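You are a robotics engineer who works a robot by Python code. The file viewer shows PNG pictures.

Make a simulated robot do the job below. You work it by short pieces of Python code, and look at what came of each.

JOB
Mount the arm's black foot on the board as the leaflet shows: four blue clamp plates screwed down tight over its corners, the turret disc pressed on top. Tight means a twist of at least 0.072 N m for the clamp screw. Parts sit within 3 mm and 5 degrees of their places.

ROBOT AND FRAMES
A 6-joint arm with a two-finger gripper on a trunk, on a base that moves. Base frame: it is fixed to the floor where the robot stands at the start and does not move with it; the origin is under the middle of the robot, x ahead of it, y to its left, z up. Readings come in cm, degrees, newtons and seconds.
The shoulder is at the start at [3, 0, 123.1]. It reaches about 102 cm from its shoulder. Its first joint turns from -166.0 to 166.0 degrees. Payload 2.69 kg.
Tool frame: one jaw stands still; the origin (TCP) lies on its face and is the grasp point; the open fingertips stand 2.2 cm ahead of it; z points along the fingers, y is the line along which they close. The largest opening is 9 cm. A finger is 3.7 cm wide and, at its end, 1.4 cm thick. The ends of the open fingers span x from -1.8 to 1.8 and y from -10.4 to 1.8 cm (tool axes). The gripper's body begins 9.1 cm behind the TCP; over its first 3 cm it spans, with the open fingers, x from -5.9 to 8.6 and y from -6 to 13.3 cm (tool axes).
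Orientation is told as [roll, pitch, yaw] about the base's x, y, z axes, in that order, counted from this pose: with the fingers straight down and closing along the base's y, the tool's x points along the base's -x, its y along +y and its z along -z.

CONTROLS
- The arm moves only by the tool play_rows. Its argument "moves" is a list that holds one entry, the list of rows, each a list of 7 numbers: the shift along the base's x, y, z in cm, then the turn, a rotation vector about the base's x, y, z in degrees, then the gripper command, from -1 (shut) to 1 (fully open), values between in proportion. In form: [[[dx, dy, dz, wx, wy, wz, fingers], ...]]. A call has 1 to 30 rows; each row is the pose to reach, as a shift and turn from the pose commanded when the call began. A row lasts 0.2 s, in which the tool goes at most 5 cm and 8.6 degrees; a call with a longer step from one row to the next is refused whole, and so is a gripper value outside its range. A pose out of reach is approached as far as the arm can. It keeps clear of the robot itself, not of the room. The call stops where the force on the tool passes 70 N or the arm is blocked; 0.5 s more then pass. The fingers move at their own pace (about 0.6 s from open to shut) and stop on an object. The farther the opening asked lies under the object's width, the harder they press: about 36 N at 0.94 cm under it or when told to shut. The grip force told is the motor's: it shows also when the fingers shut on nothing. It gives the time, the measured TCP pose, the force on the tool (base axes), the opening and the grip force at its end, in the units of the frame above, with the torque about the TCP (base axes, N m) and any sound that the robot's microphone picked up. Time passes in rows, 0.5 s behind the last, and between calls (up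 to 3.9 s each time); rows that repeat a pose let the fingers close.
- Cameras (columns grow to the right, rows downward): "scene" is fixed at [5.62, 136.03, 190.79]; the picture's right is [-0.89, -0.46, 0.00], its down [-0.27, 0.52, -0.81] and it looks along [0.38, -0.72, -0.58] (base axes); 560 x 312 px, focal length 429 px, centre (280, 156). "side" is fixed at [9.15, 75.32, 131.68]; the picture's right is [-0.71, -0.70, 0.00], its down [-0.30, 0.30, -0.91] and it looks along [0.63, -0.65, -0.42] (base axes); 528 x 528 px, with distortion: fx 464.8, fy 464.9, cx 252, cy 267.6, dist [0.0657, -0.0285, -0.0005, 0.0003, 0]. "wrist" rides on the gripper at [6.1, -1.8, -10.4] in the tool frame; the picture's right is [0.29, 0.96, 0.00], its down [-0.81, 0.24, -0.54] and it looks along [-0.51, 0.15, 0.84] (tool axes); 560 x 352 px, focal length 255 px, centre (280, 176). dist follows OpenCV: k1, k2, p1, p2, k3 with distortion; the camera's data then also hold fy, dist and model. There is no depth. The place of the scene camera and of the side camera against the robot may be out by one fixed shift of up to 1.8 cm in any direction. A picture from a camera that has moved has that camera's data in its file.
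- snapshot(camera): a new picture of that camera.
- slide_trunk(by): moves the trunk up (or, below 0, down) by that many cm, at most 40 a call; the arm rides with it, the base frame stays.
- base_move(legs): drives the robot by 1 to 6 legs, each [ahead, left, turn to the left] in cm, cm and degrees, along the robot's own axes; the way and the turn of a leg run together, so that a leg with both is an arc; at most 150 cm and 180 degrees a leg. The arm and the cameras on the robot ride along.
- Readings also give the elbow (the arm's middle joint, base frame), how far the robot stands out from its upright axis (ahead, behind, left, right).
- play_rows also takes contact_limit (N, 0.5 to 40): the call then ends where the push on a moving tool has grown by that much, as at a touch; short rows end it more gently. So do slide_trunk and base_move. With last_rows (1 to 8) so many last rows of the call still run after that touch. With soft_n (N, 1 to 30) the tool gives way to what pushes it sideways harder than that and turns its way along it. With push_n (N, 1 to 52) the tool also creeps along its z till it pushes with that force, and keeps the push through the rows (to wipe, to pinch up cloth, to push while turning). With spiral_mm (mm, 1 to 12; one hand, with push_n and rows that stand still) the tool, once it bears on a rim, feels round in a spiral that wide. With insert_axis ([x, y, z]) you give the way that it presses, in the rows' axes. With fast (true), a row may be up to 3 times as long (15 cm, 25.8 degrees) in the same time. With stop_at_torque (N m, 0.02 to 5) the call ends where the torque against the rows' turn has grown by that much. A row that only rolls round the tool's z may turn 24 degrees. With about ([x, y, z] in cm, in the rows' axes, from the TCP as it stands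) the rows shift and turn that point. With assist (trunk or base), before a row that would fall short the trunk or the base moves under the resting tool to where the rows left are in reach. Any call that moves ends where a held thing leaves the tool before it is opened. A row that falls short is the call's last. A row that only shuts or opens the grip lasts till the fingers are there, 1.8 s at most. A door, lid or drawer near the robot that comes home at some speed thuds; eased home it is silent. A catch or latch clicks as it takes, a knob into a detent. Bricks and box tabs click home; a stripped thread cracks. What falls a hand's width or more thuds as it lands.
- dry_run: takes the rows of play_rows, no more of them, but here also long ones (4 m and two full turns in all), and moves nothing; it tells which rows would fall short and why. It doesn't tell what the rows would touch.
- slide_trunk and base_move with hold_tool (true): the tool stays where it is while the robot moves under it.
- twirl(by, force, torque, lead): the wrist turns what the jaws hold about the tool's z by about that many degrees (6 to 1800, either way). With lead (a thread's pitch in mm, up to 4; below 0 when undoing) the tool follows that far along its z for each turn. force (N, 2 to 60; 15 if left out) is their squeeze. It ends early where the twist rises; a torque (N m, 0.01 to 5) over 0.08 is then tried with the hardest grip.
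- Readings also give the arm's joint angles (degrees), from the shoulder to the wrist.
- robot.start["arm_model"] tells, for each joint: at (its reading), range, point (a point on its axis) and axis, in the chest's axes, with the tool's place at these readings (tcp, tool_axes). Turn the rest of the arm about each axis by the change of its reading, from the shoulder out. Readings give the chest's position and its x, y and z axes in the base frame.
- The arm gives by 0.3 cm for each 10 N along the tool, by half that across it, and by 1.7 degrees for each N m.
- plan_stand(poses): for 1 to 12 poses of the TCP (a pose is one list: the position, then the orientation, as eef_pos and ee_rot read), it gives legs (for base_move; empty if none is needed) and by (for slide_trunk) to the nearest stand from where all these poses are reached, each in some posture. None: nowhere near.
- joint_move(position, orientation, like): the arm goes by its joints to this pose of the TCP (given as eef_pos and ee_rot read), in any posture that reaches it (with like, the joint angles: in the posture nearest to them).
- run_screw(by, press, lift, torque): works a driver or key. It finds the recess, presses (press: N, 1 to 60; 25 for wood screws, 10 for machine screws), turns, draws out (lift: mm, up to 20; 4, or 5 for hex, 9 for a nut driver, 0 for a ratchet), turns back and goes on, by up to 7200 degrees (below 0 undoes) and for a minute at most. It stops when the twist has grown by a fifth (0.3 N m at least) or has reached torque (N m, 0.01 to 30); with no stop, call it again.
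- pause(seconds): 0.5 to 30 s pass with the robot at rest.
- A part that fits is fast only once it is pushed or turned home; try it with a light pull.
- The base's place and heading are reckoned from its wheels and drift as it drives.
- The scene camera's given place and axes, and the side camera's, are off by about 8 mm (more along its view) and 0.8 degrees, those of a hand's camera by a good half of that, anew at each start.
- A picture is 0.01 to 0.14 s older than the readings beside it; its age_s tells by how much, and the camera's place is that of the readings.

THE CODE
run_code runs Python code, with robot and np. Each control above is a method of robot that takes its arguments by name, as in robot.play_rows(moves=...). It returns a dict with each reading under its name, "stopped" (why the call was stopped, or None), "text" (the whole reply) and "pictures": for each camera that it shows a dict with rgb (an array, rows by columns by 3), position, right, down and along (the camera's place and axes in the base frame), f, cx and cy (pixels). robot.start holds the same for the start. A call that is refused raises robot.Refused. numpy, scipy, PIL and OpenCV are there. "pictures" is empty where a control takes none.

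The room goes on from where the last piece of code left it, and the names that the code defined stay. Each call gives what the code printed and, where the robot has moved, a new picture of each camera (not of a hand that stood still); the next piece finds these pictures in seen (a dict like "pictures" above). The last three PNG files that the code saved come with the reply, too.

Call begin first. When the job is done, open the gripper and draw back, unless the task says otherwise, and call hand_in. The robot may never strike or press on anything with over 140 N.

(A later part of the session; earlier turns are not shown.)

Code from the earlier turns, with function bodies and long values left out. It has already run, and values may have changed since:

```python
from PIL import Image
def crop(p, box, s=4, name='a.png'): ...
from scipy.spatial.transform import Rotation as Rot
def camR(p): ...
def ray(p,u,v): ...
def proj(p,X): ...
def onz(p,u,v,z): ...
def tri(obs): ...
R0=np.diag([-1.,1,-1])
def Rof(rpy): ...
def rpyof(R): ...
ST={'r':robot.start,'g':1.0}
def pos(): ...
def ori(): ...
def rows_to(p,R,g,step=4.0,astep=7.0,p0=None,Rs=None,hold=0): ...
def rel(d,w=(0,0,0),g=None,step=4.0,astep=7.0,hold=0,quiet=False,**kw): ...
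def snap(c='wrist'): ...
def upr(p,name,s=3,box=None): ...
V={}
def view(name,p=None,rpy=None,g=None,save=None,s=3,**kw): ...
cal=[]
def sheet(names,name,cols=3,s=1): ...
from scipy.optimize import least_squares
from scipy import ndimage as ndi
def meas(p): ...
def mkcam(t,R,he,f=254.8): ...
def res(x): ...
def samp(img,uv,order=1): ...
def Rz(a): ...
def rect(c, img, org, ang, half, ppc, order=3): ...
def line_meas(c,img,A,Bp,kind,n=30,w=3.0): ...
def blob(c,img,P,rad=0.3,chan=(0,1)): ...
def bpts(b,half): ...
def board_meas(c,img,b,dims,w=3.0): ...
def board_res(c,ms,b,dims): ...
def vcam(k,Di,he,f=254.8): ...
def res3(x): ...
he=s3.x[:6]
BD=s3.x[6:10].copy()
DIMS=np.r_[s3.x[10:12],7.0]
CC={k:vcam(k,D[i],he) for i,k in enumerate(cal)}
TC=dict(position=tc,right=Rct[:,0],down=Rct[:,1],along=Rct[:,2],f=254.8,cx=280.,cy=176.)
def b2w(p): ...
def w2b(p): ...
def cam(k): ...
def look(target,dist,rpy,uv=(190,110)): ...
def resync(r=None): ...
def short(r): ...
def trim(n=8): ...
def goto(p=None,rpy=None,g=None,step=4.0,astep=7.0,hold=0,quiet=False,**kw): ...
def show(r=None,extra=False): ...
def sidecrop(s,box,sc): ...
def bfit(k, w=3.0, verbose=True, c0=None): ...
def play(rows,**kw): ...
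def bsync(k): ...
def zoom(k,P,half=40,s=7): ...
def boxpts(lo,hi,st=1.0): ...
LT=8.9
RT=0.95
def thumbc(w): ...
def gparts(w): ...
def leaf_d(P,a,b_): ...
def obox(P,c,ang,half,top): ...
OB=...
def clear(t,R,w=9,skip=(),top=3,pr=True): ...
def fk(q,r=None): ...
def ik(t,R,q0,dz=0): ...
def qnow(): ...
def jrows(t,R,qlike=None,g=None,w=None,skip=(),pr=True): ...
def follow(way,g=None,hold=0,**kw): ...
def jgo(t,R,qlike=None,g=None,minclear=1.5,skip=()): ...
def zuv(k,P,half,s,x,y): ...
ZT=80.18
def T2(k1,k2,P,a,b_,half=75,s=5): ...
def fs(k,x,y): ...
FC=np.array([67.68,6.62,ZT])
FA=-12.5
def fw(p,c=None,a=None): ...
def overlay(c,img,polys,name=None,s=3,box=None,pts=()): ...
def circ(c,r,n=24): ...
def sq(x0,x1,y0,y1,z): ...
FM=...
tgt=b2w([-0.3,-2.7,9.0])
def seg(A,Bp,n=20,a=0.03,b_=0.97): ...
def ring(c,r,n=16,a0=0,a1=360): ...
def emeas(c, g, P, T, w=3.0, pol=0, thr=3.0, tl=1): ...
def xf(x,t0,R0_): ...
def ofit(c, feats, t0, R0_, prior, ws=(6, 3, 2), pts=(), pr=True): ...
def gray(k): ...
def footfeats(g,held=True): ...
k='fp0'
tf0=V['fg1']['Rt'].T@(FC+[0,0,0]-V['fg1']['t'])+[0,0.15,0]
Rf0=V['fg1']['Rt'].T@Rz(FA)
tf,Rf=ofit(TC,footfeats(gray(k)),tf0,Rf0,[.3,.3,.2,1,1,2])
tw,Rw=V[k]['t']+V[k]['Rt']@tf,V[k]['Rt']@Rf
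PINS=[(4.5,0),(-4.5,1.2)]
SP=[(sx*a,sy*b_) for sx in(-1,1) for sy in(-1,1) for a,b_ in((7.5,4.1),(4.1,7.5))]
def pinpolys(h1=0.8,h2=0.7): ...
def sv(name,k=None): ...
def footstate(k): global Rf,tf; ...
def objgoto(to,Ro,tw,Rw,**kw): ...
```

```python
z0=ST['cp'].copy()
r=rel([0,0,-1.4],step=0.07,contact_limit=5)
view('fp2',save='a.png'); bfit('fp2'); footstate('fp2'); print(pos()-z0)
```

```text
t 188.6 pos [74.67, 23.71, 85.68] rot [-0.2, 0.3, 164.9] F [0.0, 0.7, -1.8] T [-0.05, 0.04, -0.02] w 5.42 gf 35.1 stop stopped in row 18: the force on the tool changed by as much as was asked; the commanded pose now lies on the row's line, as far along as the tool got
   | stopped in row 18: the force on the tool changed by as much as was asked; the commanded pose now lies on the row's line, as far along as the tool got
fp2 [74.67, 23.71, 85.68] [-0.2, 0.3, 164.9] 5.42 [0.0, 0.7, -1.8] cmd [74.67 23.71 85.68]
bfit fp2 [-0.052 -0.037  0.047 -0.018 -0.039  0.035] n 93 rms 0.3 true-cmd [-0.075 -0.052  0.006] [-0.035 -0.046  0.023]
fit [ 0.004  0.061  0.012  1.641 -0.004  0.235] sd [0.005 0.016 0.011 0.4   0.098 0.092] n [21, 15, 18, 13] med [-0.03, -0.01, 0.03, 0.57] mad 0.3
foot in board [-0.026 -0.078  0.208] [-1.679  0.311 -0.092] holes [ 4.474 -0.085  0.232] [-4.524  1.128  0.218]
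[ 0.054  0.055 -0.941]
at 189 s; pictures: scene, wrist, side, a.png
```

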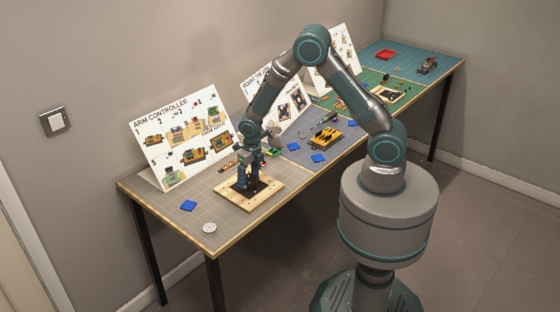

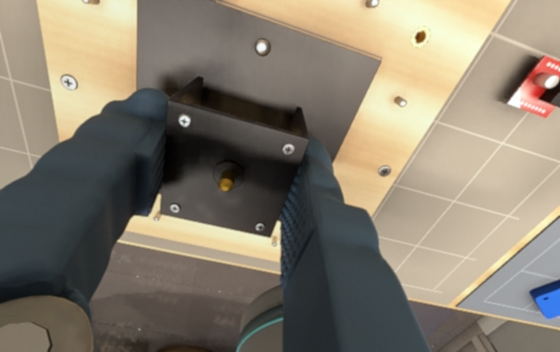

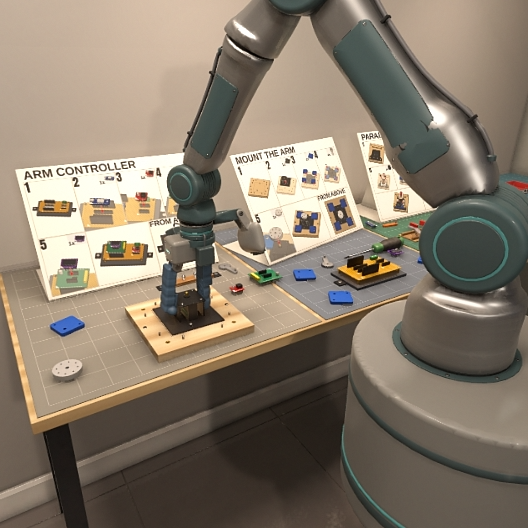

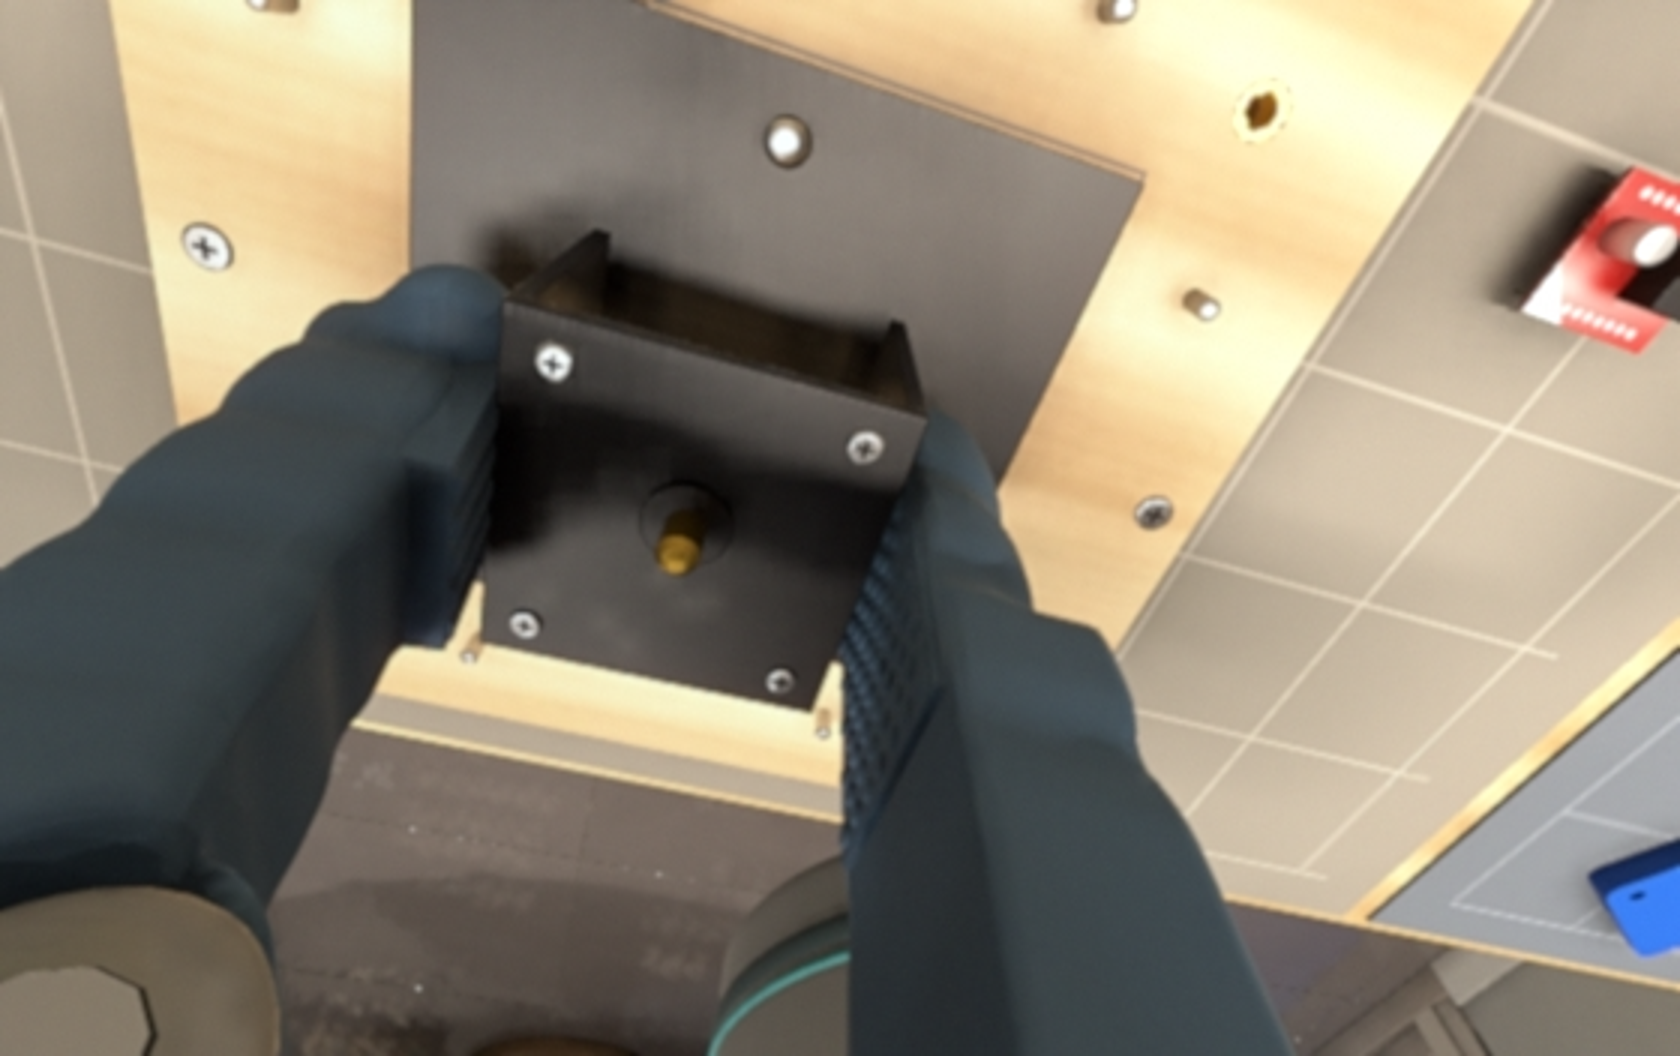

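```python
bsync('fp2')
for i in range(4):
    r=rel([0,0,-0.1],hold=2,quiet=True); print(r['eef_pos'],r.get('mean force'),r['ft_torque'])
    if r['mean force'][2]>2.5: break
view('fp3'); bfit('fp3'); print(w2b(V['fp3']['t']), V['fg1']['t'][2]-ZT)
rel([0,0,0.08],g=0.6,hold=3)
R=ST['cR']; rel(R@[0,0.3,0],quiet=True); rel([0,0,7],step=1.5,g=0.8)
jgo(look(BD[:3]+[0,0,1],22,[0,0,75],(190,110)),[0,0,75],g=1)
view('fp4',save='a.png'); bfit('fp4')
```

```text
[74.68, 23.71, 85.66] [0.46, 0.27, 0.22] [-0.03, 0.05, -0.04]
[74.69, 23.72, 85.64] [1.38, 0.65, 2.9] [-0.09, 0.26, 0.01]
fp3 [74.69, 23.72, 85.64] [0.0, -0.1, 164.9] 5.42 [0.3, 0.4, 2.5] cmd [74.595 23.658 85.486]
bfit fp3 [ 0.027 -0.047  0.111 -0.177 -0.129  0.064] n 89 rms 0.58 true-cmd [0.024 0.037 0.181] [-0.252  0.298  0.023]
[-0.297 -2.686  3.715] 3.4948433377288524
t 191.5 pos [74.61, 23.78, 85.53] rot [-0.1, 0.3, 164.8] F [-0.3, 0.4, 0.0] T [-0.01, -0.01, -0.03] w 7.17 gf 0.0 stop None
   | mean force: [0.45, -0.79, 0.51]
t 193.6 pos [74.55, 23.36, 92.53] rot [-0.1, 0.3, 164.9] F [0.1, -0.5, -0.4] T [-0.02, -0.02, -0.01] w 8.03 gf 0.0 stop None
q [ -11.7   26.4    0.   116.     0.    37.2 -153.2] -> [-17.267  20.689   0.    125.346   0.001  33.96  -57.71 ] err 0.0 n 14 clear 8.44
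fp4 [68.09, 26.39, 92.92] [0.1, 0.0, 75.0] 8.97 [0.3, 0.0, -0.2] cmd [68.111 26.229 92.946]
bfit fp4 [-0.045 -0.079  0.03  -0.09   0.025 -0.066] n 58 rms 0.22 true-cmd [-0.077  0.05  -0.005] [-0.053  0.047 -0.079]
at 197 s; pictures: scene, wrist, side, a.png
```

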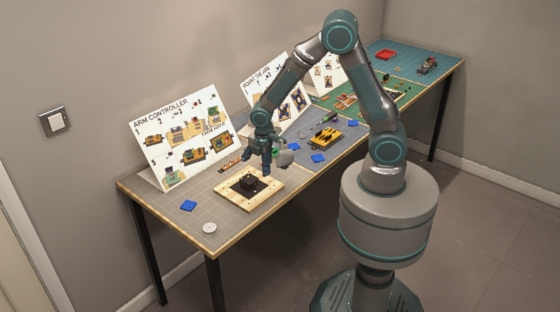

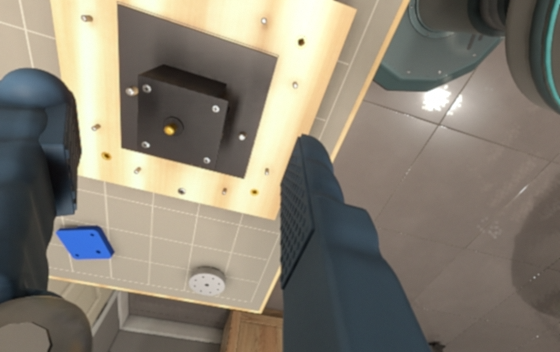

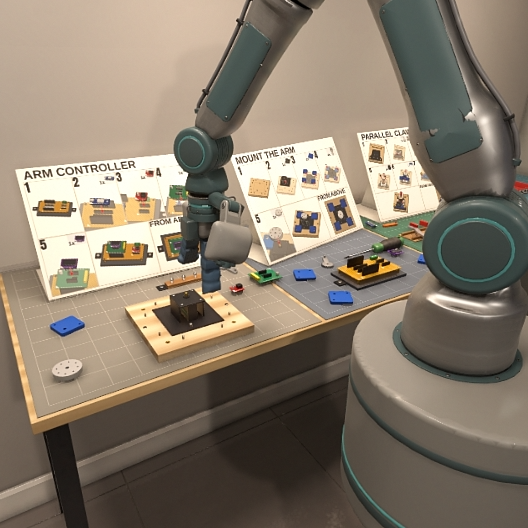

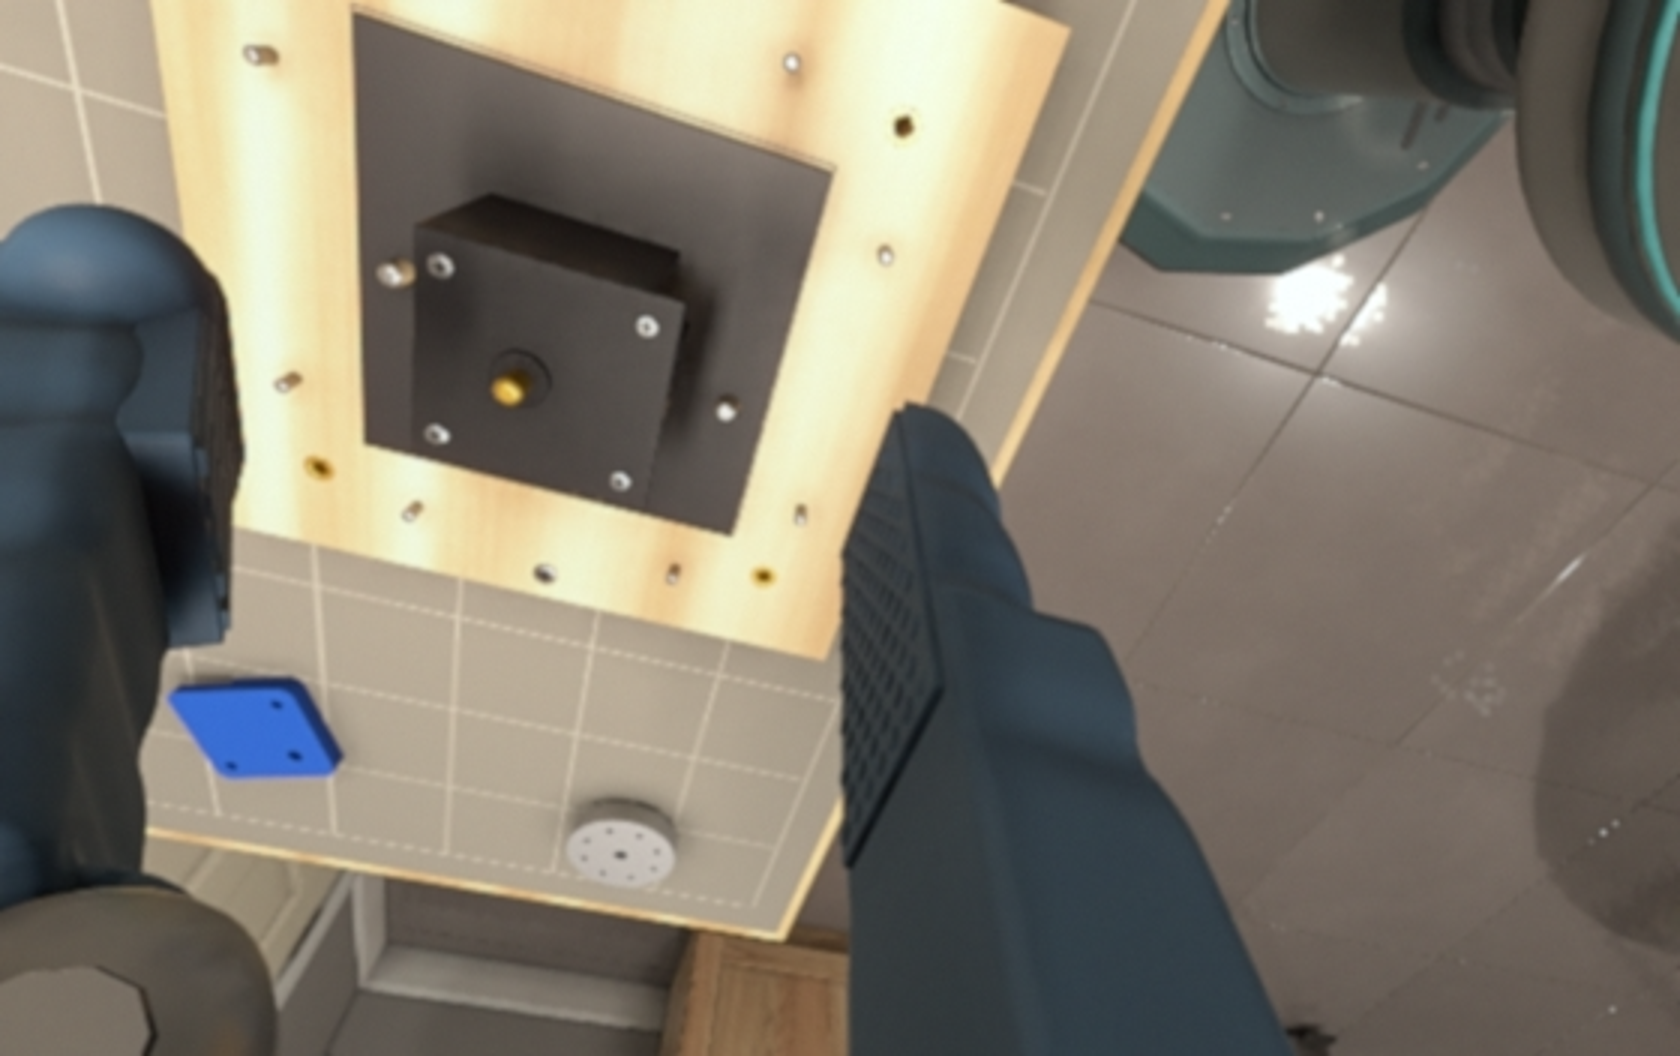

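```python
bsync('fp4')
ims=[rect(CC[k],V[k]['rgb'],np.r_[BD[:2],ZT],BD[3],32,12.5) for k in ['c1','c6','c2','p23']]
Image.fromarray(np.vstack([np.hstack(ims[:2]),np.hstack(ims[2:])])).save('a.png')
t,R=ofit(cam('fp4'),footfeats(gray('fp4'),False)[4:],b2w([0,0,0]),Rz(BD[3]+180),[.2,.2,.3,.05,.05,1])
t,R=ofit(cam('f4'),footfeats(gray('f4'),False)[4:],FC,Rz(FA),[.2,.2,.3,.05,.05,1])
t,R=ofit(cam('fg0'),footfeats(gray('fg0'),False)[4:],FC,Rz(FA),[.2,.2,.3,.05,.05,1])
# grid lines: local search in the board frame
def ridge(c,g,P,T,w=3.0,sign=1,thr=6):
    u=proj(c,P); t=proj(c,P+0.01*T)-u; t/=np.linalg.norm(t,axis=1)[:,None]; nn=np.c_[-t[:,1],t[:,0]]
    o=np.arange(-w-2,w+2.01,0.25); out=np.full((len(P),2),np.nan); dep=(P-c['position'])@c['along']
    for i in range(len(P)):
        if not(6<u[i,0]<554 and 6<u[i,1]<346) or dep[i]<3: continue
        pr=samp(g,u[i]+o[:,None,None]*nn[i]+np.arange(-2,2.1,1)[None,:,None]*t[i],1).mean(1)
        a,b_=pr[:4].mean(),pr[-4:].mean()
        if abs(a-b_)>7 or a<75: continue
        d=sign*(pr-np.linspace(a,b_,len(o))); j=d.argmax()
        if d[j]<thr or abs(o[j])>w-0.3 or d.min()<-5: continue
        ww=np.clip(d-0.4*d[j],0,None)*(abs(o-o[j])<2); out[i]=u[i]+nn[i]*(ww*o).sum()/ww.sum()
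    return out,nn
```

```text
fit [-0.027  0.074  0.108 -0.006  0.     0.039] sd [0.024 0.023 0.053 0.051 0.05  0.174] n [12, 12, 12, 12] med [-0.12, 0.01, 0.03, 0.41] mad 0.31
fit [ 0.047  0.056  0.03  -0.001 -0.001  0.107] sd [0.033 0.022 0.065 0.05  0.05  0.199] n [12, 12, 12, 12] med [0.53, 0.17, 0.19, 0.08] mad 0.37
fit [ 0.004  0.006  0.107 -0.002 -0.002 -0.156] sd [0.025 0.012 0.046 0.05  0.05  0.184] n [12, 12, 12, 12] med [0.47, 0.39, 0.42, 0.09] mad 0.52
at 197 s; pictures: a.png
```

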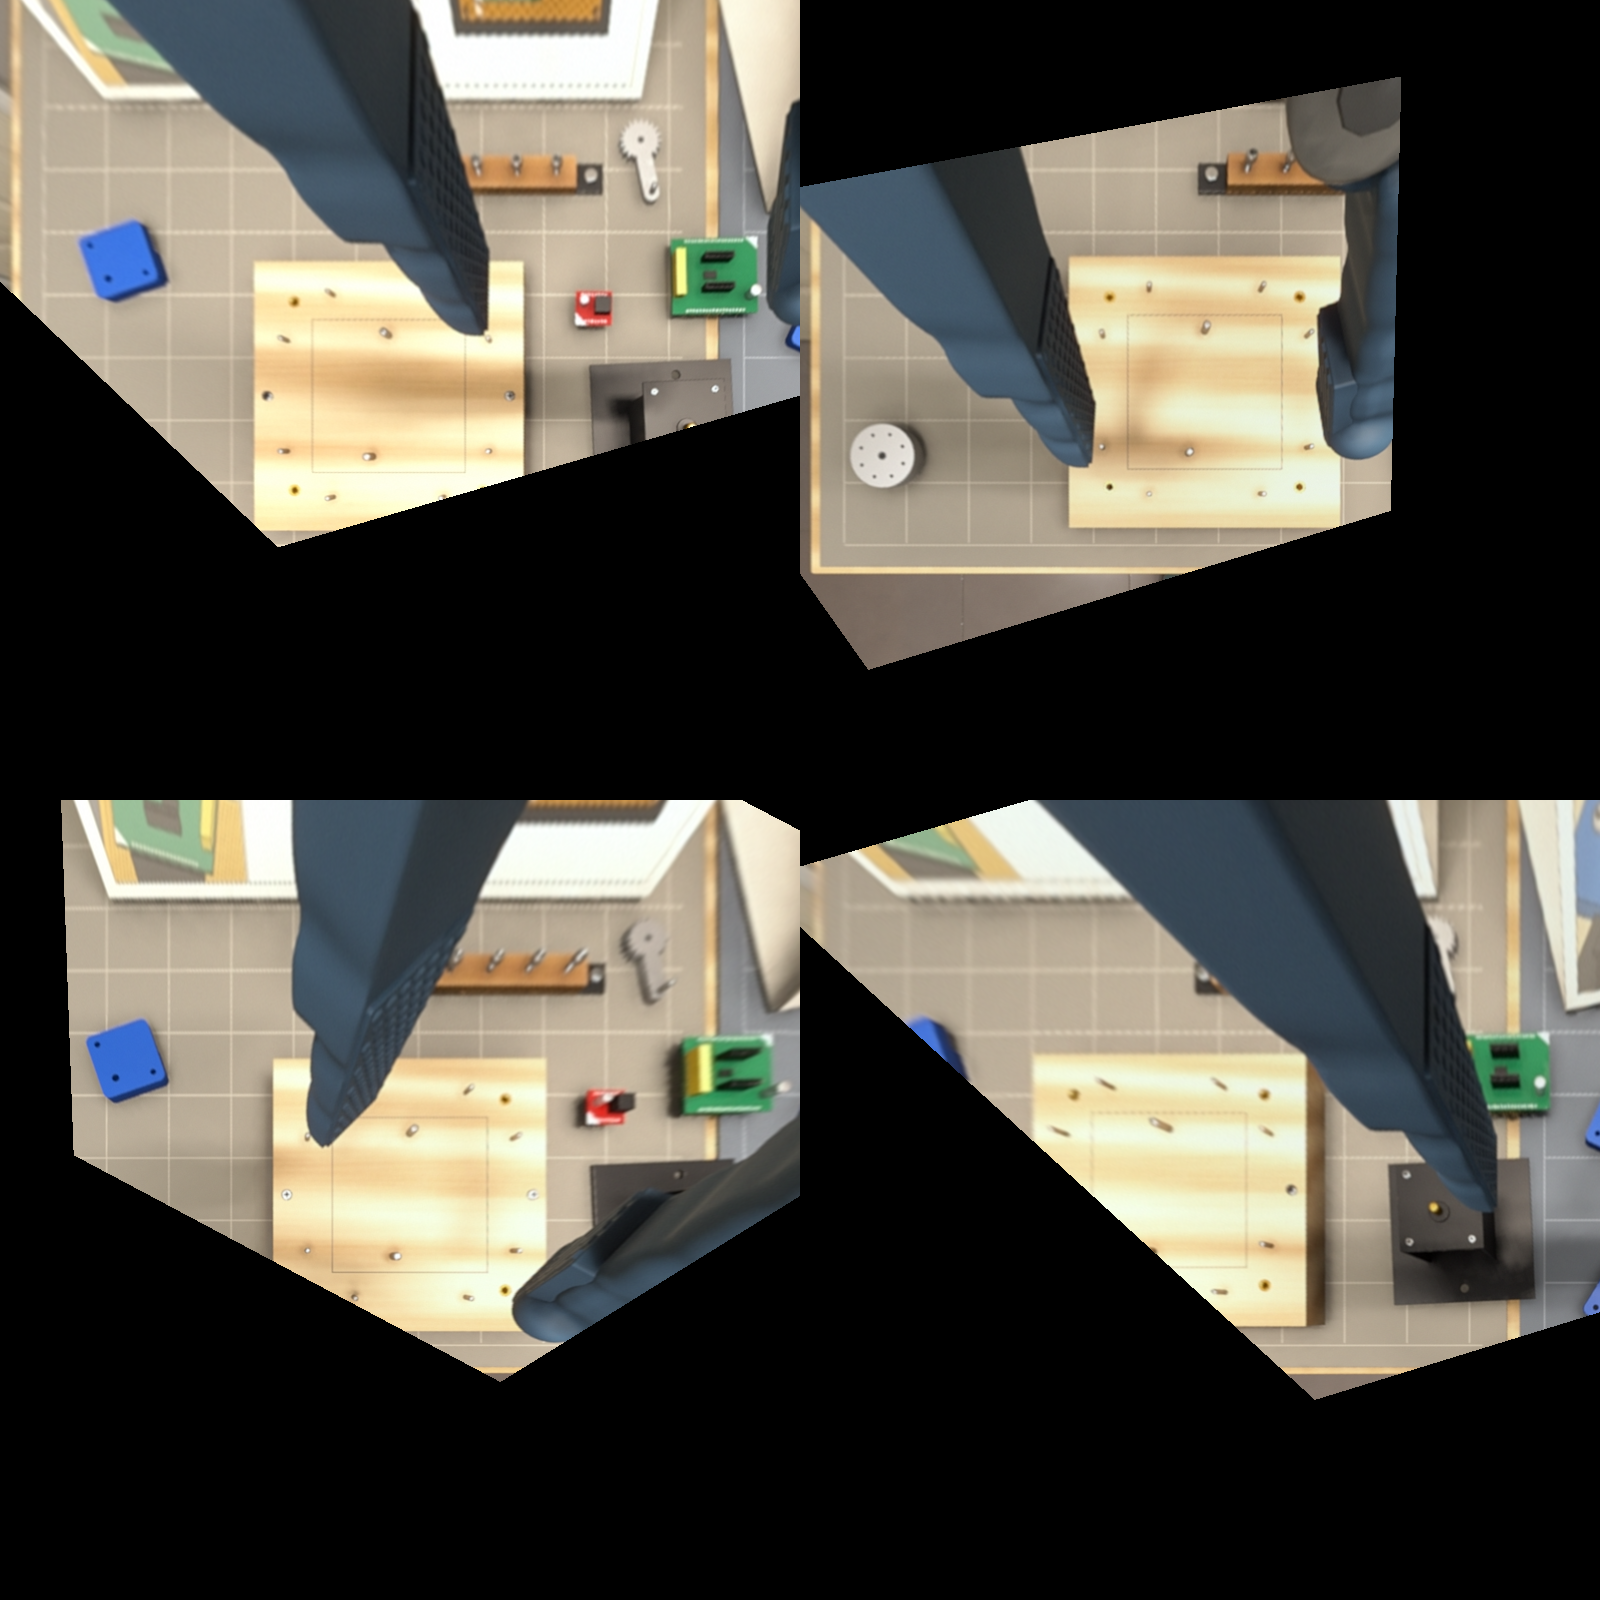

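```python
def gridpts(G):
    # G: x0,y0,z for the grey mat; x0,y0 for the blue mat (board frame); returns P,T, id
    P=[];T=[];I=[]
    for m,(x0,y0,ny) in enumerate([(G[0],G[1],11),(G[3],G[4],8)]):
        xs=x0+5*np.arange(8); ys=y0-5*np.arange(ny)
        for x in xs:
            for y in ys[:-1]:
                for f in(1.2,2.5,3.8): P.append([x,y-f,G[2]]);T.append([0,1,0]);I.append(m)
        for y in ys:
            for x in xs[:-1]:
                for f in(1.2,2.5,3.8): P.append([x+f,y,G[2]]);T.append([1,0,0]);I.append(m)
    P=np.array(P,float); keep=~((abs(P[:,0])<10.8)&(abs(P[:,1])<10.8))
    return b2w(P[keep]),np.array(T,float)[keep]@Rz(BD[3]).T,np.array(I)[keep]
def gvis(c,P):
    # drop points hidden by the board
    cb=w2b(c['position']); Pb=w2b(P); s_=(0-Pb[:,2])/(cb[2]-Pb[:,2]); Q=Pb+(cb-Pb)*s_[:,None]
    return ~((abs(Q[:,0])<10.6)&(abs(Q[:,1])<10.6))&(np.linalg.norm(P-c['position'],axis=1)<36)
Image.fromarray(np.hstack([rect(cam(k),V[k]['rgb'],b2w([0,-45,ZT-BD[2]]),BD[3],25,16) for k in ['p23','drv0']])).save('a.png')
G=np.array([-11.6,28.5,ZT-BD[2],-11.6,-28.0]); ks=cal+['b2','t0','t1','t2','fg0','fp4']
for it in range(2):
    P,T,I=gridpts(G); ms=[]
    for k in ks:
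        c=cam(k); v=gvis(c,P)&(I==0); uv,nn=ridge(c,gray(k),P[v],T[v]); ok=~np.isnan(uv[:,0]); ms.append((c,np.where(v)[0][ok],uv[ok],nn[ok]))
    def f(x):
        P=gridpts(np.r_[x,G[3:]])[0]; return np.concatenate([((proj(c,P[i])-uv)*nn).sum(1)/0.3 for c,i,uv,nn in ms])
    s=least_squares(f,G[:3],loss='cauchy'); G[:3]=s.x; print(G,len(s.fun),np.median(abs(s.fun)))
```

```text
[-11.622  28.496  -1.778 -11.6   -28.   ] 1206 0.34991631225235864
[-11.622  28.496  -1.778 -11.6   -28.   ] 1205 0.351511474591741
at 197 s; pictures: a.png
```

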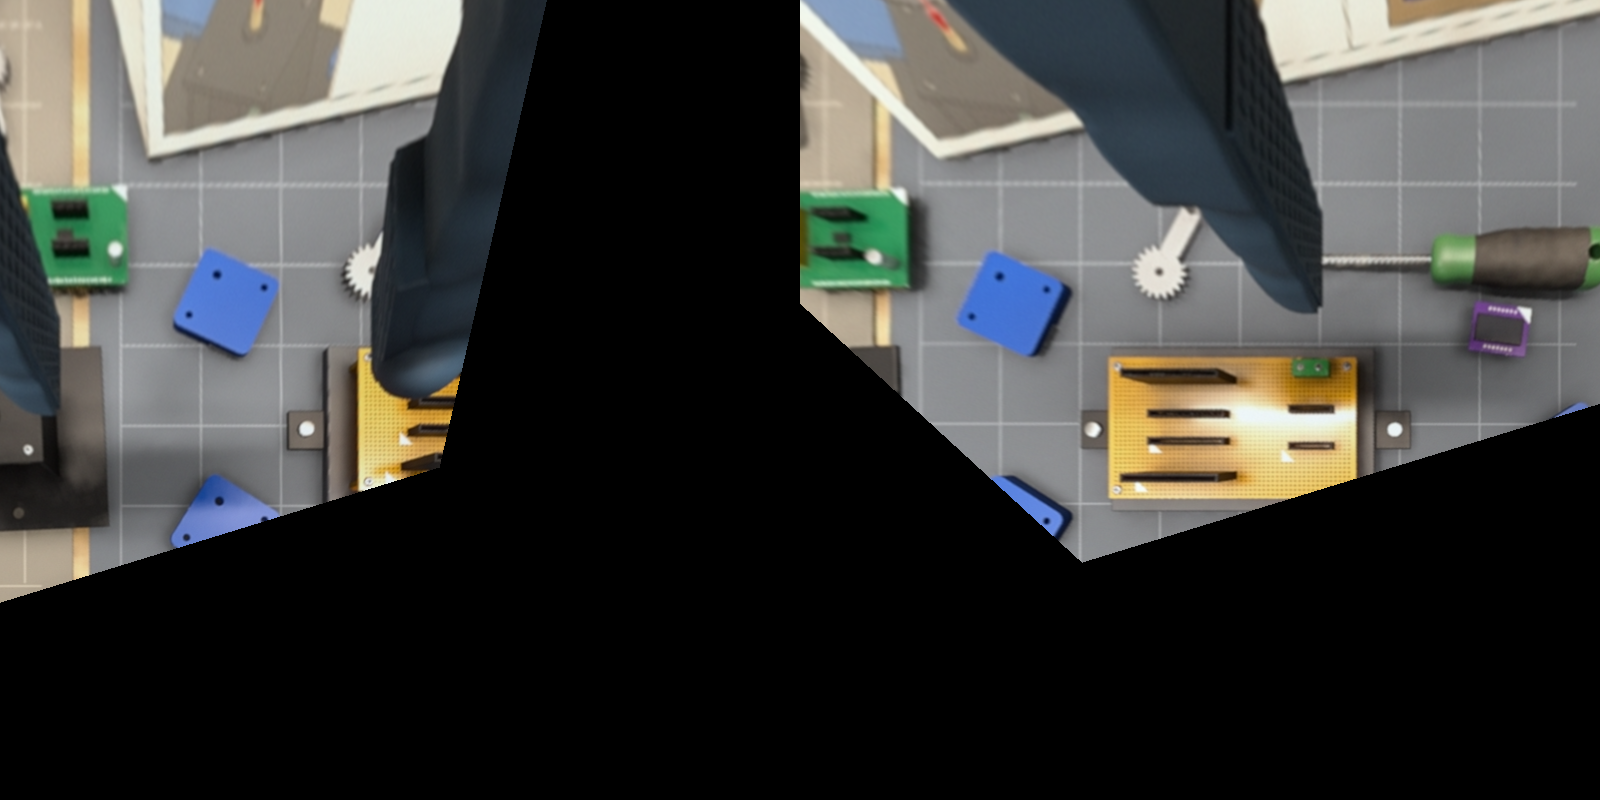

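```python
G[3]=G[0];G[4]=-27.55; ZT=BD[2]+G[2]
P,T,I=gridpts(G); ms=[]
for k in ['p23','f1','fg0','fg2','f3']:
    c=cam(k); v=gvis(c,P)&(I==1); uv,nn=ridge(c,gray(k),P[v],T[v]); ok=~np.isnan(uv[:,0]); ms.append((c,np.where(v)[0][ok],uv[ok],nn[ok]))
s=least_squares(lambda x:np.concatenate([((proj(c,gridpts(np.r_[G[:3],x])[0][i])-uv)*nn).sum(1)/0.3 for c,i,uv,nn in ms]),G[3:],loss='cauchy'); print(s.x,len(s.fun),np.median(abs(s.fun))); G[4]=s.x[1]
GP_,GT_,GI_=gridpts(G)
USE_INS=set(range(4))
def bfit(k,w=4.0,verbose=True,extra=None):
    t,R=meas(V[k]); d=np.zeros(6); g=gray(k); img=V[k]['rgb']
    def c_(d): return mkcam(t+d[:3],Rot.from_rotvec(d[3:],degrees=True).as_matrix()@R,he)
    for it,ww in enumerate([w,2.0]):
        c=c_(d); L,Pn=board_meas(c,img,BD,DIMS,w=min(ww,3.0)); ms=([l for l in L if l[0]==1],[p for p in Pn if p[0] in USE_INS])
        v=gvis(c,GP_); uv,nn=ridge(c,g,GP_[v],GT_[v],w=ww); ok=~np.isnan(uv[:,0]); Pg=GP_[v][ok]; uv=uv[ok]; nn=nn[ok]
        def f(d):
            c=c_(d); return np.r_[board_res(c,ms,BD,DIMS),((proj(c,Pg)-uv)*nn).sum(1)/0.3 if len(Pg) else [],d[:3]/0.08,d[3:]/0.15]
        s=least_squares(f,d,loss='soft_l1'); s=least_squares(f,s.x,loss='cauchy'); d=s.x
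    CC[k]=c_(d); V[k]['t']=t+d[:3]; V[k]['Rt']=Rot.from_rotvec(d[3:],degrees=True).as_matrix()@R
    if verbose: print('bfit',k,d,'n',len(s.fun)-6-len(Pg),len(Pg),'mad',round(float(np.median(abs(s.fun))),2),'true-cmd',V[k]['t']-V[k]['cp'],Rot.from_matrix(V[k]['Rt']@V[k]['cR'].T).as_rotvec(degrees=True))
    return CC[k]
for k in ['s0','s1','p1a','p1b','d0','d1','f2','drv0','p23','fp4']: bfit(k)
bsync('fp4')
OB['foot']=lambda P:obox(P,b2w([-0.37,0,0]),BD[3],np.array([2.8,2.7]),BD[2]+4.3)
OB['shaft']=lambda P:obox(P,BD,BD[3],np.array([.4,.4]),BD[2]+5.2)
OB['pcb']=lambda P:obox(P,b2w([-1.7,-48.3,0]),BD[3],np.array([5.1,8.4]),ZT+3.6)
OB['green']=lambda P:obox(P,b2w([10,-24.6,0]),BD[3],np.array([3.2,3.4]),ZT+2.0)
OB['red']=lambda P:obox(P,b2w([7.2,-16,0]),BD[3],np.array([1.5,1.5]),ZT+1.5)
OB['strip']=lambda P:obox(P,np.array([90.4,14.0]),BD[3],np.array([1.2,6]),81.1)
OB['table']=lambda P:obox(P,b2w([17,-70,0]),BD[3],np.array([30.8,101.]),ZT)
P2=b2w([6,-34.2,-1]); P3=b2w([-8,-34.2,-1]); print(P2,P3)
goto([68,8,95],[0,0,0],quiet=True)
view('p2a',look(P2,19,[0,0,-15],(190,90)),[0,0,-15]); bfit('p2a')
view('p3a',look(P3,19,[0,0,-15],(190,90)),[0,0,-15]); bfit('p3a'); print(qnow())
Image.fromarray(np.hstack([rect(cam(k),V[k]['rgb'],np.r_[P[:2],ZT+0.8],0,6,66.67) for k,P in [('p2a',P2),('p3a',P3)]])).save('a.png')
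```

```text
[-11.636 -27.534] 120 0.9350232956608495
bfit s0 [-0.024 -0.104  0.02   0.074  0.026  0.054] n 0 77 mad 0.05 true-cmd [-0.523  0.415 -0.128] [ 0.382  0.1   -0.108]
bfit s1 [-0.152 -0.064 -0.055  0.003  0.208  0.041] n 23 56 mad 0.16 true-cmd [ 0.074  0.122 -0.107] [0.247 0.448 0.089]
bfit p1a [-0.037 -0.012  0.072  0.016  0.044 -0.001] n 0 50 mad 0.05 true-cmd [-0.15   0.053  0.059] [-0.152  0.293  0.131]
bfit p1b [ 0.009 -0.097  0.051  0.054  0.077  0.091] n 0 73 mad 0.16 true-cmd [-0.086 -0.077  0.036] [-0.268  0.292 -0.077]
bfit d0 [ 0.073 -0.041  0.131 -0.022  0.056 -0.093] n 0 85 mad 0.11 true-cmd [-0.145  0.154  0.141] [0.111 0.455 0.059]
bfit d1 [ 0.059 -0.03   0.169 -0.074  0.02   0.002] n 0 42 mad 0.14 true-cmd [0.004 0.071 0.078] [-0.005 -0.047 -0.161]
bfit f2 [-0.105 -0.061 -0.03  -0.069 -0.025  0.106] n 0 91 mad 0.31 true-cmd [-0.125  0.063 -0.049] [ 0.194  0.129 -0.056]
bfit drv0 [-0.118 -0.024  0.016  0.042  0.053  0.051] n 0 82 mad 0.18 true-cmd [-0.168 -0.162 -0.14 ] [0.264 0.05  0.043]
bfit p23 [-0.061  0.027  0.006  0.094  0.177 -0.031] n 50 87 mad 0.17 true-cmd [-0.138 -0.155 -0.109] [ 0.479  0.346 -0.008]
bfit fp4 [-0.027 -0.082  0.034 -0.07   0.11  -0.021] n 58 52 mad 0.12 true-cmd [-0.059  0.048 -0.   ] [-0.033  0.131 -0.034]
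[72.492 -8.372 80.953] [58.975 -4.726 80.953]
p2a [74.67, -2.13, 88.77] [-0.2, 0.1, -15.2] 8.97 [-0.2, 0.4, -0.4] cmd [74.644 -1.895 88.627]
bfit p2a [-0.028 -0.051  0.01   0.115  0.163 -0.032] n 16 80 mad 0.39 true-cmd [-0.029 -0.262  0.15 ] [-0.063  0.297 -0.221]
p3a [61.31, 1.28, 88.72] [-0.3, 0.0, -15.1] 8.97 [0.7, 0.7, 0.1] cmd [61.127  1.751 88.627]
bfit p3a [-0.007 -0.047 -0.057  0.036  0.06  -0.066] n 30 106 mad 0.16 true-cmd [ 0.149 -0.54  -0.01 ] [-0.225  0.141 -0.125]
[ 20.   20.6   0.  137.3  -0.7  21.9  -4.2]
at 203 s; pictures: scene, wrist, side, a.png
```

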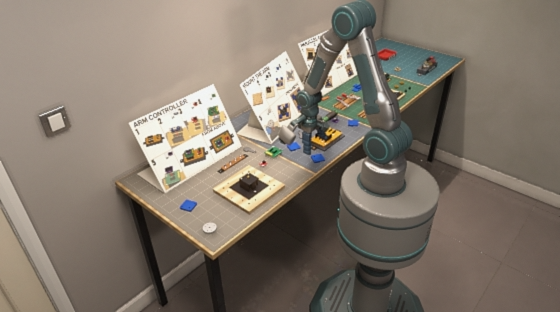

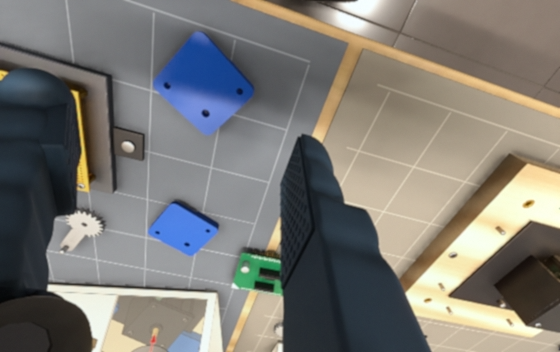

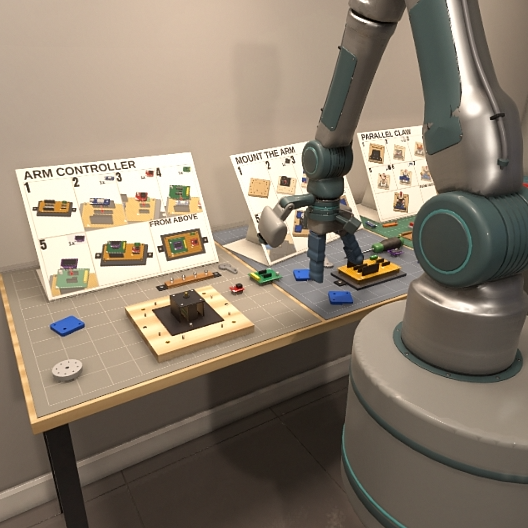

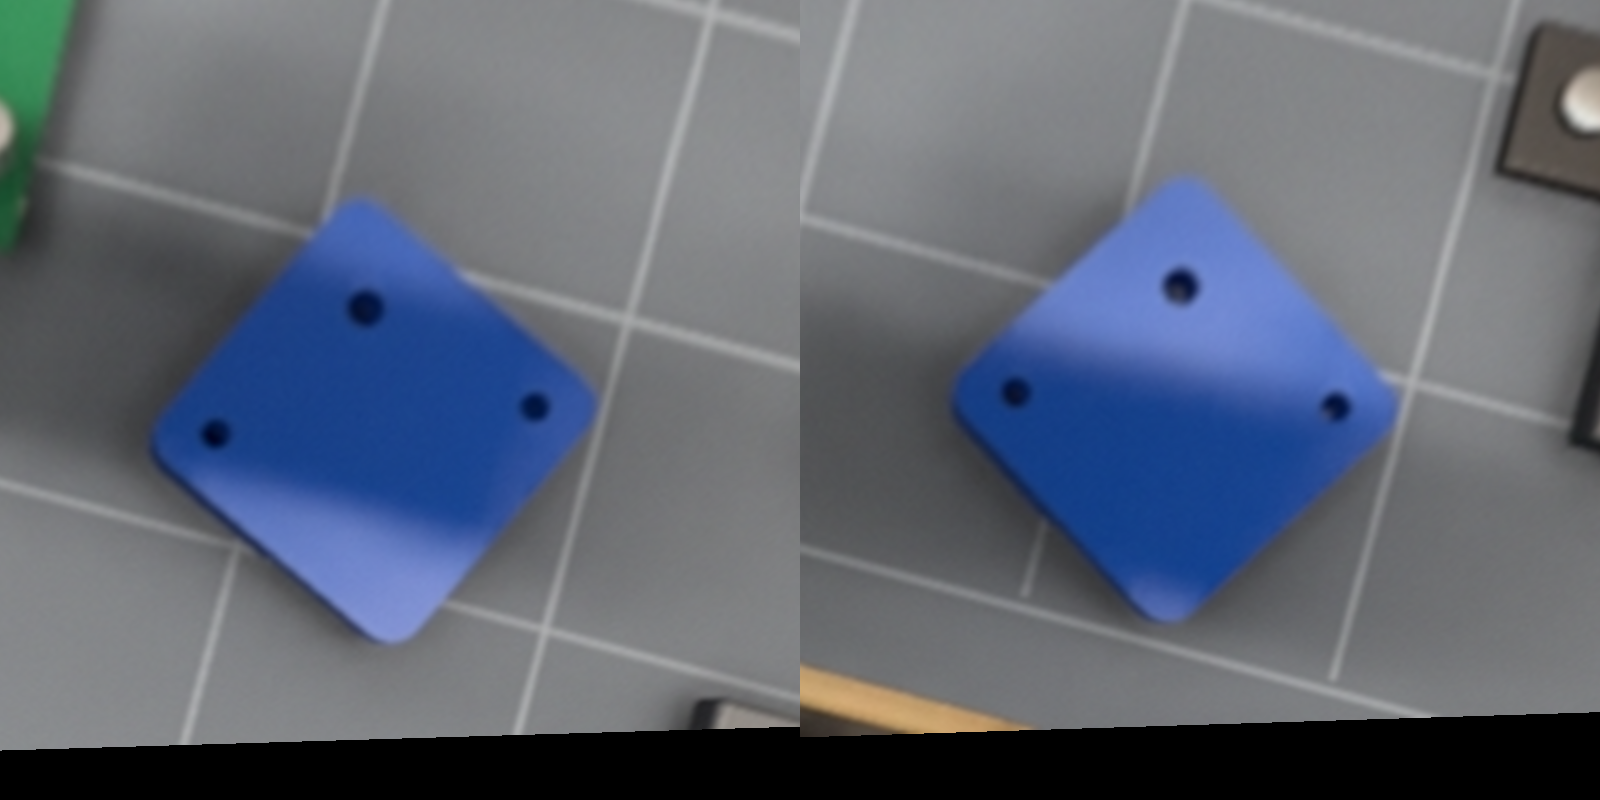

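```python
def Rt(yaw,th,ph=0): return Rof([0,0,yaw])@Rot.from_euler('x',-th,degrees=True).as_matrix()@Rot.from_euler('y',ph,degrees=True).as_matrix()
def gw(w): return w/4.5-1
def mf(r=None):
    r=r or ST['r']; return np.array(r.get('mean force',r['wrist_force']))
def sv(name,verbose=True):
    r=robot.snapshot(camera='wrist'); pic=dict(r['pictures']['wrist']); r=ST['r']
    pic['tcp']=pos(); pic['R']=ori(); pic['w']=r['grip_width']; pic['cp']=ST['cp'].copy(); pic['cR']=ST['cR'].copy(); pic['q']=r['joint angles']; V[name]=pic
    CC.pop(name,None); bfit(name,verbose=verbose); bsync(name); return name
def lowest(R,w):
    return {k:float(((P@R.T)[:,2]).min()) for k,P in gparts(w).items() if k in('fix','thumb')}
def touch(maxd=1.0,lim=2.0,name='tc'):
    r=rel([0,0,-maxd],step=0.05,contact_limit=lim,quiet=True) if False else play([[0,0,-maxd*i/20,0,0,0,ST['g']] for i in range(1,21)],contact_limit=lim)
    st=r['stopped']; r=rel([0,0,0],hold=4,quiet=True); sv(name,False)
    print('touch',bool(st),'F',mf(),'T',r['ft_torque'],'w',r['grip_width'],'z',V[name]['t'][2]); return V[name]
bsync('p3a')
spot=b2w([-3,-17,ZT-BD[2]])
for yaw,th,w in [(75,12,4.95),(75,36,0.6),(75,20,0.6)]:
    R=Rt(yaw,th); lo=lowest(R,w); t=spot+[0,0,-min(lo.values())+0.6]
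    way,cl,q1,e=jrows(t+[0,0,3],R,w=w); 
    if cl<1.5 or abs(q1[5])<10: print('skip'); continue
    follow(way,g=gw(w)); goto(t+[0,0,0.6],R,step=1,quiet=True); sv('tc0',False); goto(t,R,step=0.3,quiet=True)
    p=touch(1.2); lo=lowest(p['Rt'],p['w']); print(th,'depth measured',p['t'][2]-ZT,'model',lo,'down',p['Rt'].T@[0,0,-1])
    rel([0,0,3],quiet=True)
```

```text
q [ 20.   20.6   0.  137.3  -0.7  21.9  -4.2] -> [  5.347  31.752   0.    120.716   3.069  39.157 -82.895] err 0.0 n 15 clear 3.21
touch True F [ 0.31 -0.44  0.52] T [-0.02, -0.07, -0.02] w 4.96 z 83.12857556756323
12 depth measured 2.9541744626311015 model {'fix': -2.1517696648258555, 'thumb': -3.0288167456328337} down [-0.001 -0.212  0.977]
q [  5.6  32.6   0.  120.6   3.1  38.7 -83.1] -> [  7.202  44.307   0.    103.614   5.012  67.645 -85.486] err 0.0 n 5 clear 3.51
touch True F [0.32 0.13 1.51] T [-0.02, -0.03, -0.03] w 0.61 z 82.3825497800051
36 depth measured 2.2081486750729766 model {'fix': -1.7919518992884236, 'thumb': -2.572369649377269} down [ 0.007 -0.588  0.809]
q [  7.1  45.2   0.  103.5   5.6  66.8 -85.8] -> [  5.959  36.244   0.    115.205   4.23   48.122 -84.246] err 0.0 n 3 clear 2.89
touch True F [-0.99 -0.61  1.27] T [-0.07, 0.04, -0.05] w 0.69 z 82.27391907754237
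20 depth measured 2.0995179726102435 model {'fix': -2.0726543841917593, 'thumb': -1.9532060849827564} down [ 0.003 -0.341  0.94 ]
at 230 s; pictures: scene, wrist, side
```

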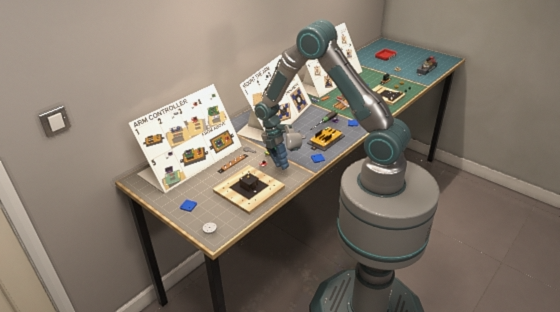

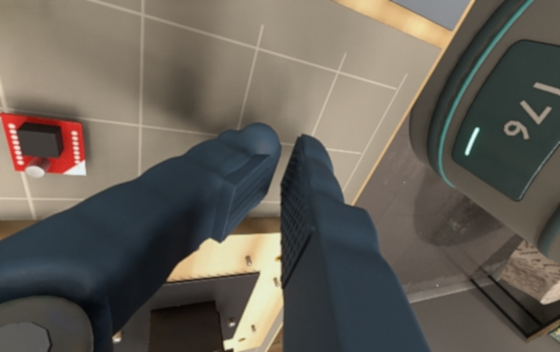

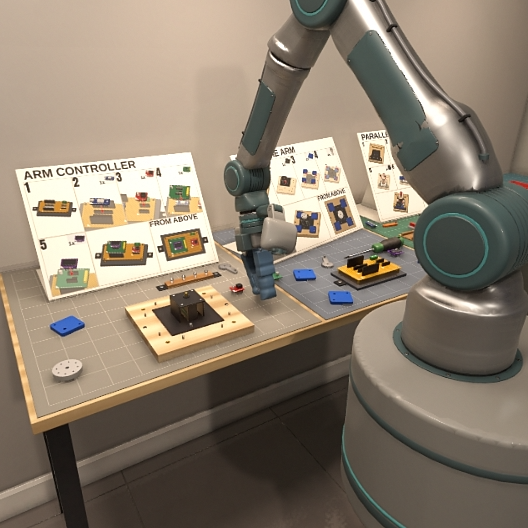

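```python
PIV=np.array([-4.9,-8.06])
def gparts(w):
    c=thumbc(w); e=(c-PIV)/LT; n=np.array([e[1],-e[0]])
    th=np.array([[x,*(PIV+e*s_+n*o)] for x in(-1.8,0,1.8) for s_ in np.linspace(0,LT-0.4,9) for o in(-1.6,0,0.6)])
    cap=np.array([[sx*0.9+RT*np.sin(b_)*sx,c[0]+RT*np.cos(b_)*np.cos(a),c[1]+RT*np.cos(b_)*np.sin(a)] for sx in(-1,1) for b_ in np.radians([0,30,60,90]) for a in np.radians(np.arange(0,360,10))])
    return dict(fix=np.vstack([boxpts([-1.8,0,-9],[1.8,1.8,1.4],0.9),boxpts([-1.8,0,1.4],[1.8,0.8,2.25],0.9)]),thumb=np.vstack([th,cap]),
      body=boxpts([-5.9,-6.3,-15],[4.5,3.5,-9.1],1.5),wcam=boxpts([4,-4.5,-14.5],[8.6,1,-9.1],1.5),cam2=boxpts([-5.9,6,-19],[5.9,13.5,-9.1],1.5),wrist=boxpts([-5.5,-5.5,-29],[5.5,5.5,-15],2))
def blue(k): a=V[k]['rgb'].astype(float); return a[...,2]-a[...,0]
HOLES=[([1.2,1.2,0],0.265),([1.7,-1.7,0],0.215),([-1.7,1.7,0],0.215)]
def platefeats(g,sides=(0,1,2,3),holes=(0,1,2)):
    F_=[(g,*ring(HOLES[i][0],HOLES[i][1],16),1,2,0.4) for i in holes]; h=2.5
    C=[[h,-h,0],[h,h,0],[-h,h,0],[-h,-h,0]]
    return F_+[(g,*seg(C[i],C[(i+1)%4],14,0.13,0.87),-1,2,0.4) for i in sides]
def rsq(h=2.5,r=0.5,z=0): return np.array([[sx*(h-r)+r*np.cos(a),sy*(h-r)+r*np.sin(a),z] for (sx,sy),a0 in zip([(1,1),(-1,1),(-1,-1),(1,-1)],[0,90,180,270]) for a in np.radians(a0+np.linspace(0,90,5))])
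PM=[rsq()]+[circ(c,r) for c,r in HOLES]
PL={}
for n,k,c0,a0 in [('P1','p1a',[91.55,44.2],93.7),('P2','p2a',[72.18,-8.0],-40.4),('P3','p3a',[58.98,-4.37],-47.6)]:
    t,R=ofit(cam(k),platefeats(blue(k)),np.r_[c0,ZT+0.8],Rz(a0),[.3,.3,.05,.2,.2,3]); PL[n]=(t,Rot.from_matrix(R).as_euler('xyz',degrees=True)[2]); print(n,PL[n])
TH=6.5
def plate_grasp(t,ang,side,gap=0.0,up=0.0,th=TH,tipz=0.2):
    td=ang+90*side; R=Rt(td+90,th); u=Rz(td)@[1,0,0]
    Q=np.array([0,0,2.25-(0.8-tipz)/np.cos(np.radians(th))])
    return np.r_[t[:2],ZT+0.8+up]-u*(2.5+gap)-R@Q,R
t,R=plate_grasp(*PL['P3'],1,0.25,4); print(rpyof(R)); clear(*plate_grasp(*PL['P3'],1,0.25,0),w=6.3,top=5)
rel([0,0,3],quiet=True); jgo(t,R,g=gw(6.4)); sv('p3b'); print(qnow())
tt,Rr=ofit(cam('p3b'),platefeats(blue('p3b')),PL['P3'][0],Rz(PL['P3'][1]),[.3,.3,.05,.2,.2,3])
overlay(cam('p3b'),V['p3b']['rgb'],[tt+P@Rr.T for P in PM],'a.png');
```

```text
fit [ 0.013  0.026  0.084 -0.778  0.04   0.093] sd [0.007 0.009 0.032 0.515 0.203 0.168] n [16, 16, 16, 14, 14, 14, 14] med [0.85, 0.3, 0.36, -0.11, -0.01, -0.03, -0.02] mad 0.37
P1 (array([91.563, 44.226, 81.058]), np.float64(93.79392544492691))
fit [-0.057  0.045  0.099 -0.02  -1.158  0.506] sd [0.008 0.011 0.03  0.196 0.505 0.174] n [16, 16, 16, 14, 14, 14, 14] med [0.32, 0.36, 0.83, -0.01, -0.03, -0.05, 0.04] mad 0.36
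P2 (array([72.123, -7.955, 81.073]), np.float64(-39.89987112440154))
fit [-0.047  0.049  0.086 -0.065 -1.907  0.535] sd [0.008 0.011 0.03  0.221 0.598 0.197] n [16, 16, 16, 14, 14, 14, 14] med [0.38, 0.19, 0.67, -0.1, -0.06, -0.03, 0.0] mad 0.41
P3 (array([58.933, -4.321, 81.061]), np.float64(-47.08111390330298))
[  6.5     0.    132.919]
clear [(0.15, 'thumb', 'table'), (0.2, 'fix', 'table'), (2.56, 'fix', 'pcb'), (7.85, 'wcam', 'pcb'), (8.1, 'thumb', 'pcb')]
q [  6.1  33.4   0.  115.4   4.1  50.6 -84.4] -> [  29.957   23.875    0.     137.543  -16.963   21.029 -146.789] err 0.0 n 10 clear 2.78
bfit p3b [-0.084 -0.071  0.043 -0.023 -0.025  0.023] n 0 41 mad 0.11 true-cmd [-0.015 -0.106 -0.029] [ 0.205 -0.167  0.219]
[  29.9   24.2    0.   136.9  -16.5   21.5 -147.4]
fit [ 0.095 -0.101  0.012  0.954  0.034 -0.403] sd [0.008 0.007 0.023 0.435 0.197 0.176] n [16, 16, 16, 14, 14, 14, 14] med [0.59, 0.64, 0.05, -0.09, -0.02, -0.06, 0.02] mad 0.26
at 233 s; pictures: scene, wrist, side, a.png
```

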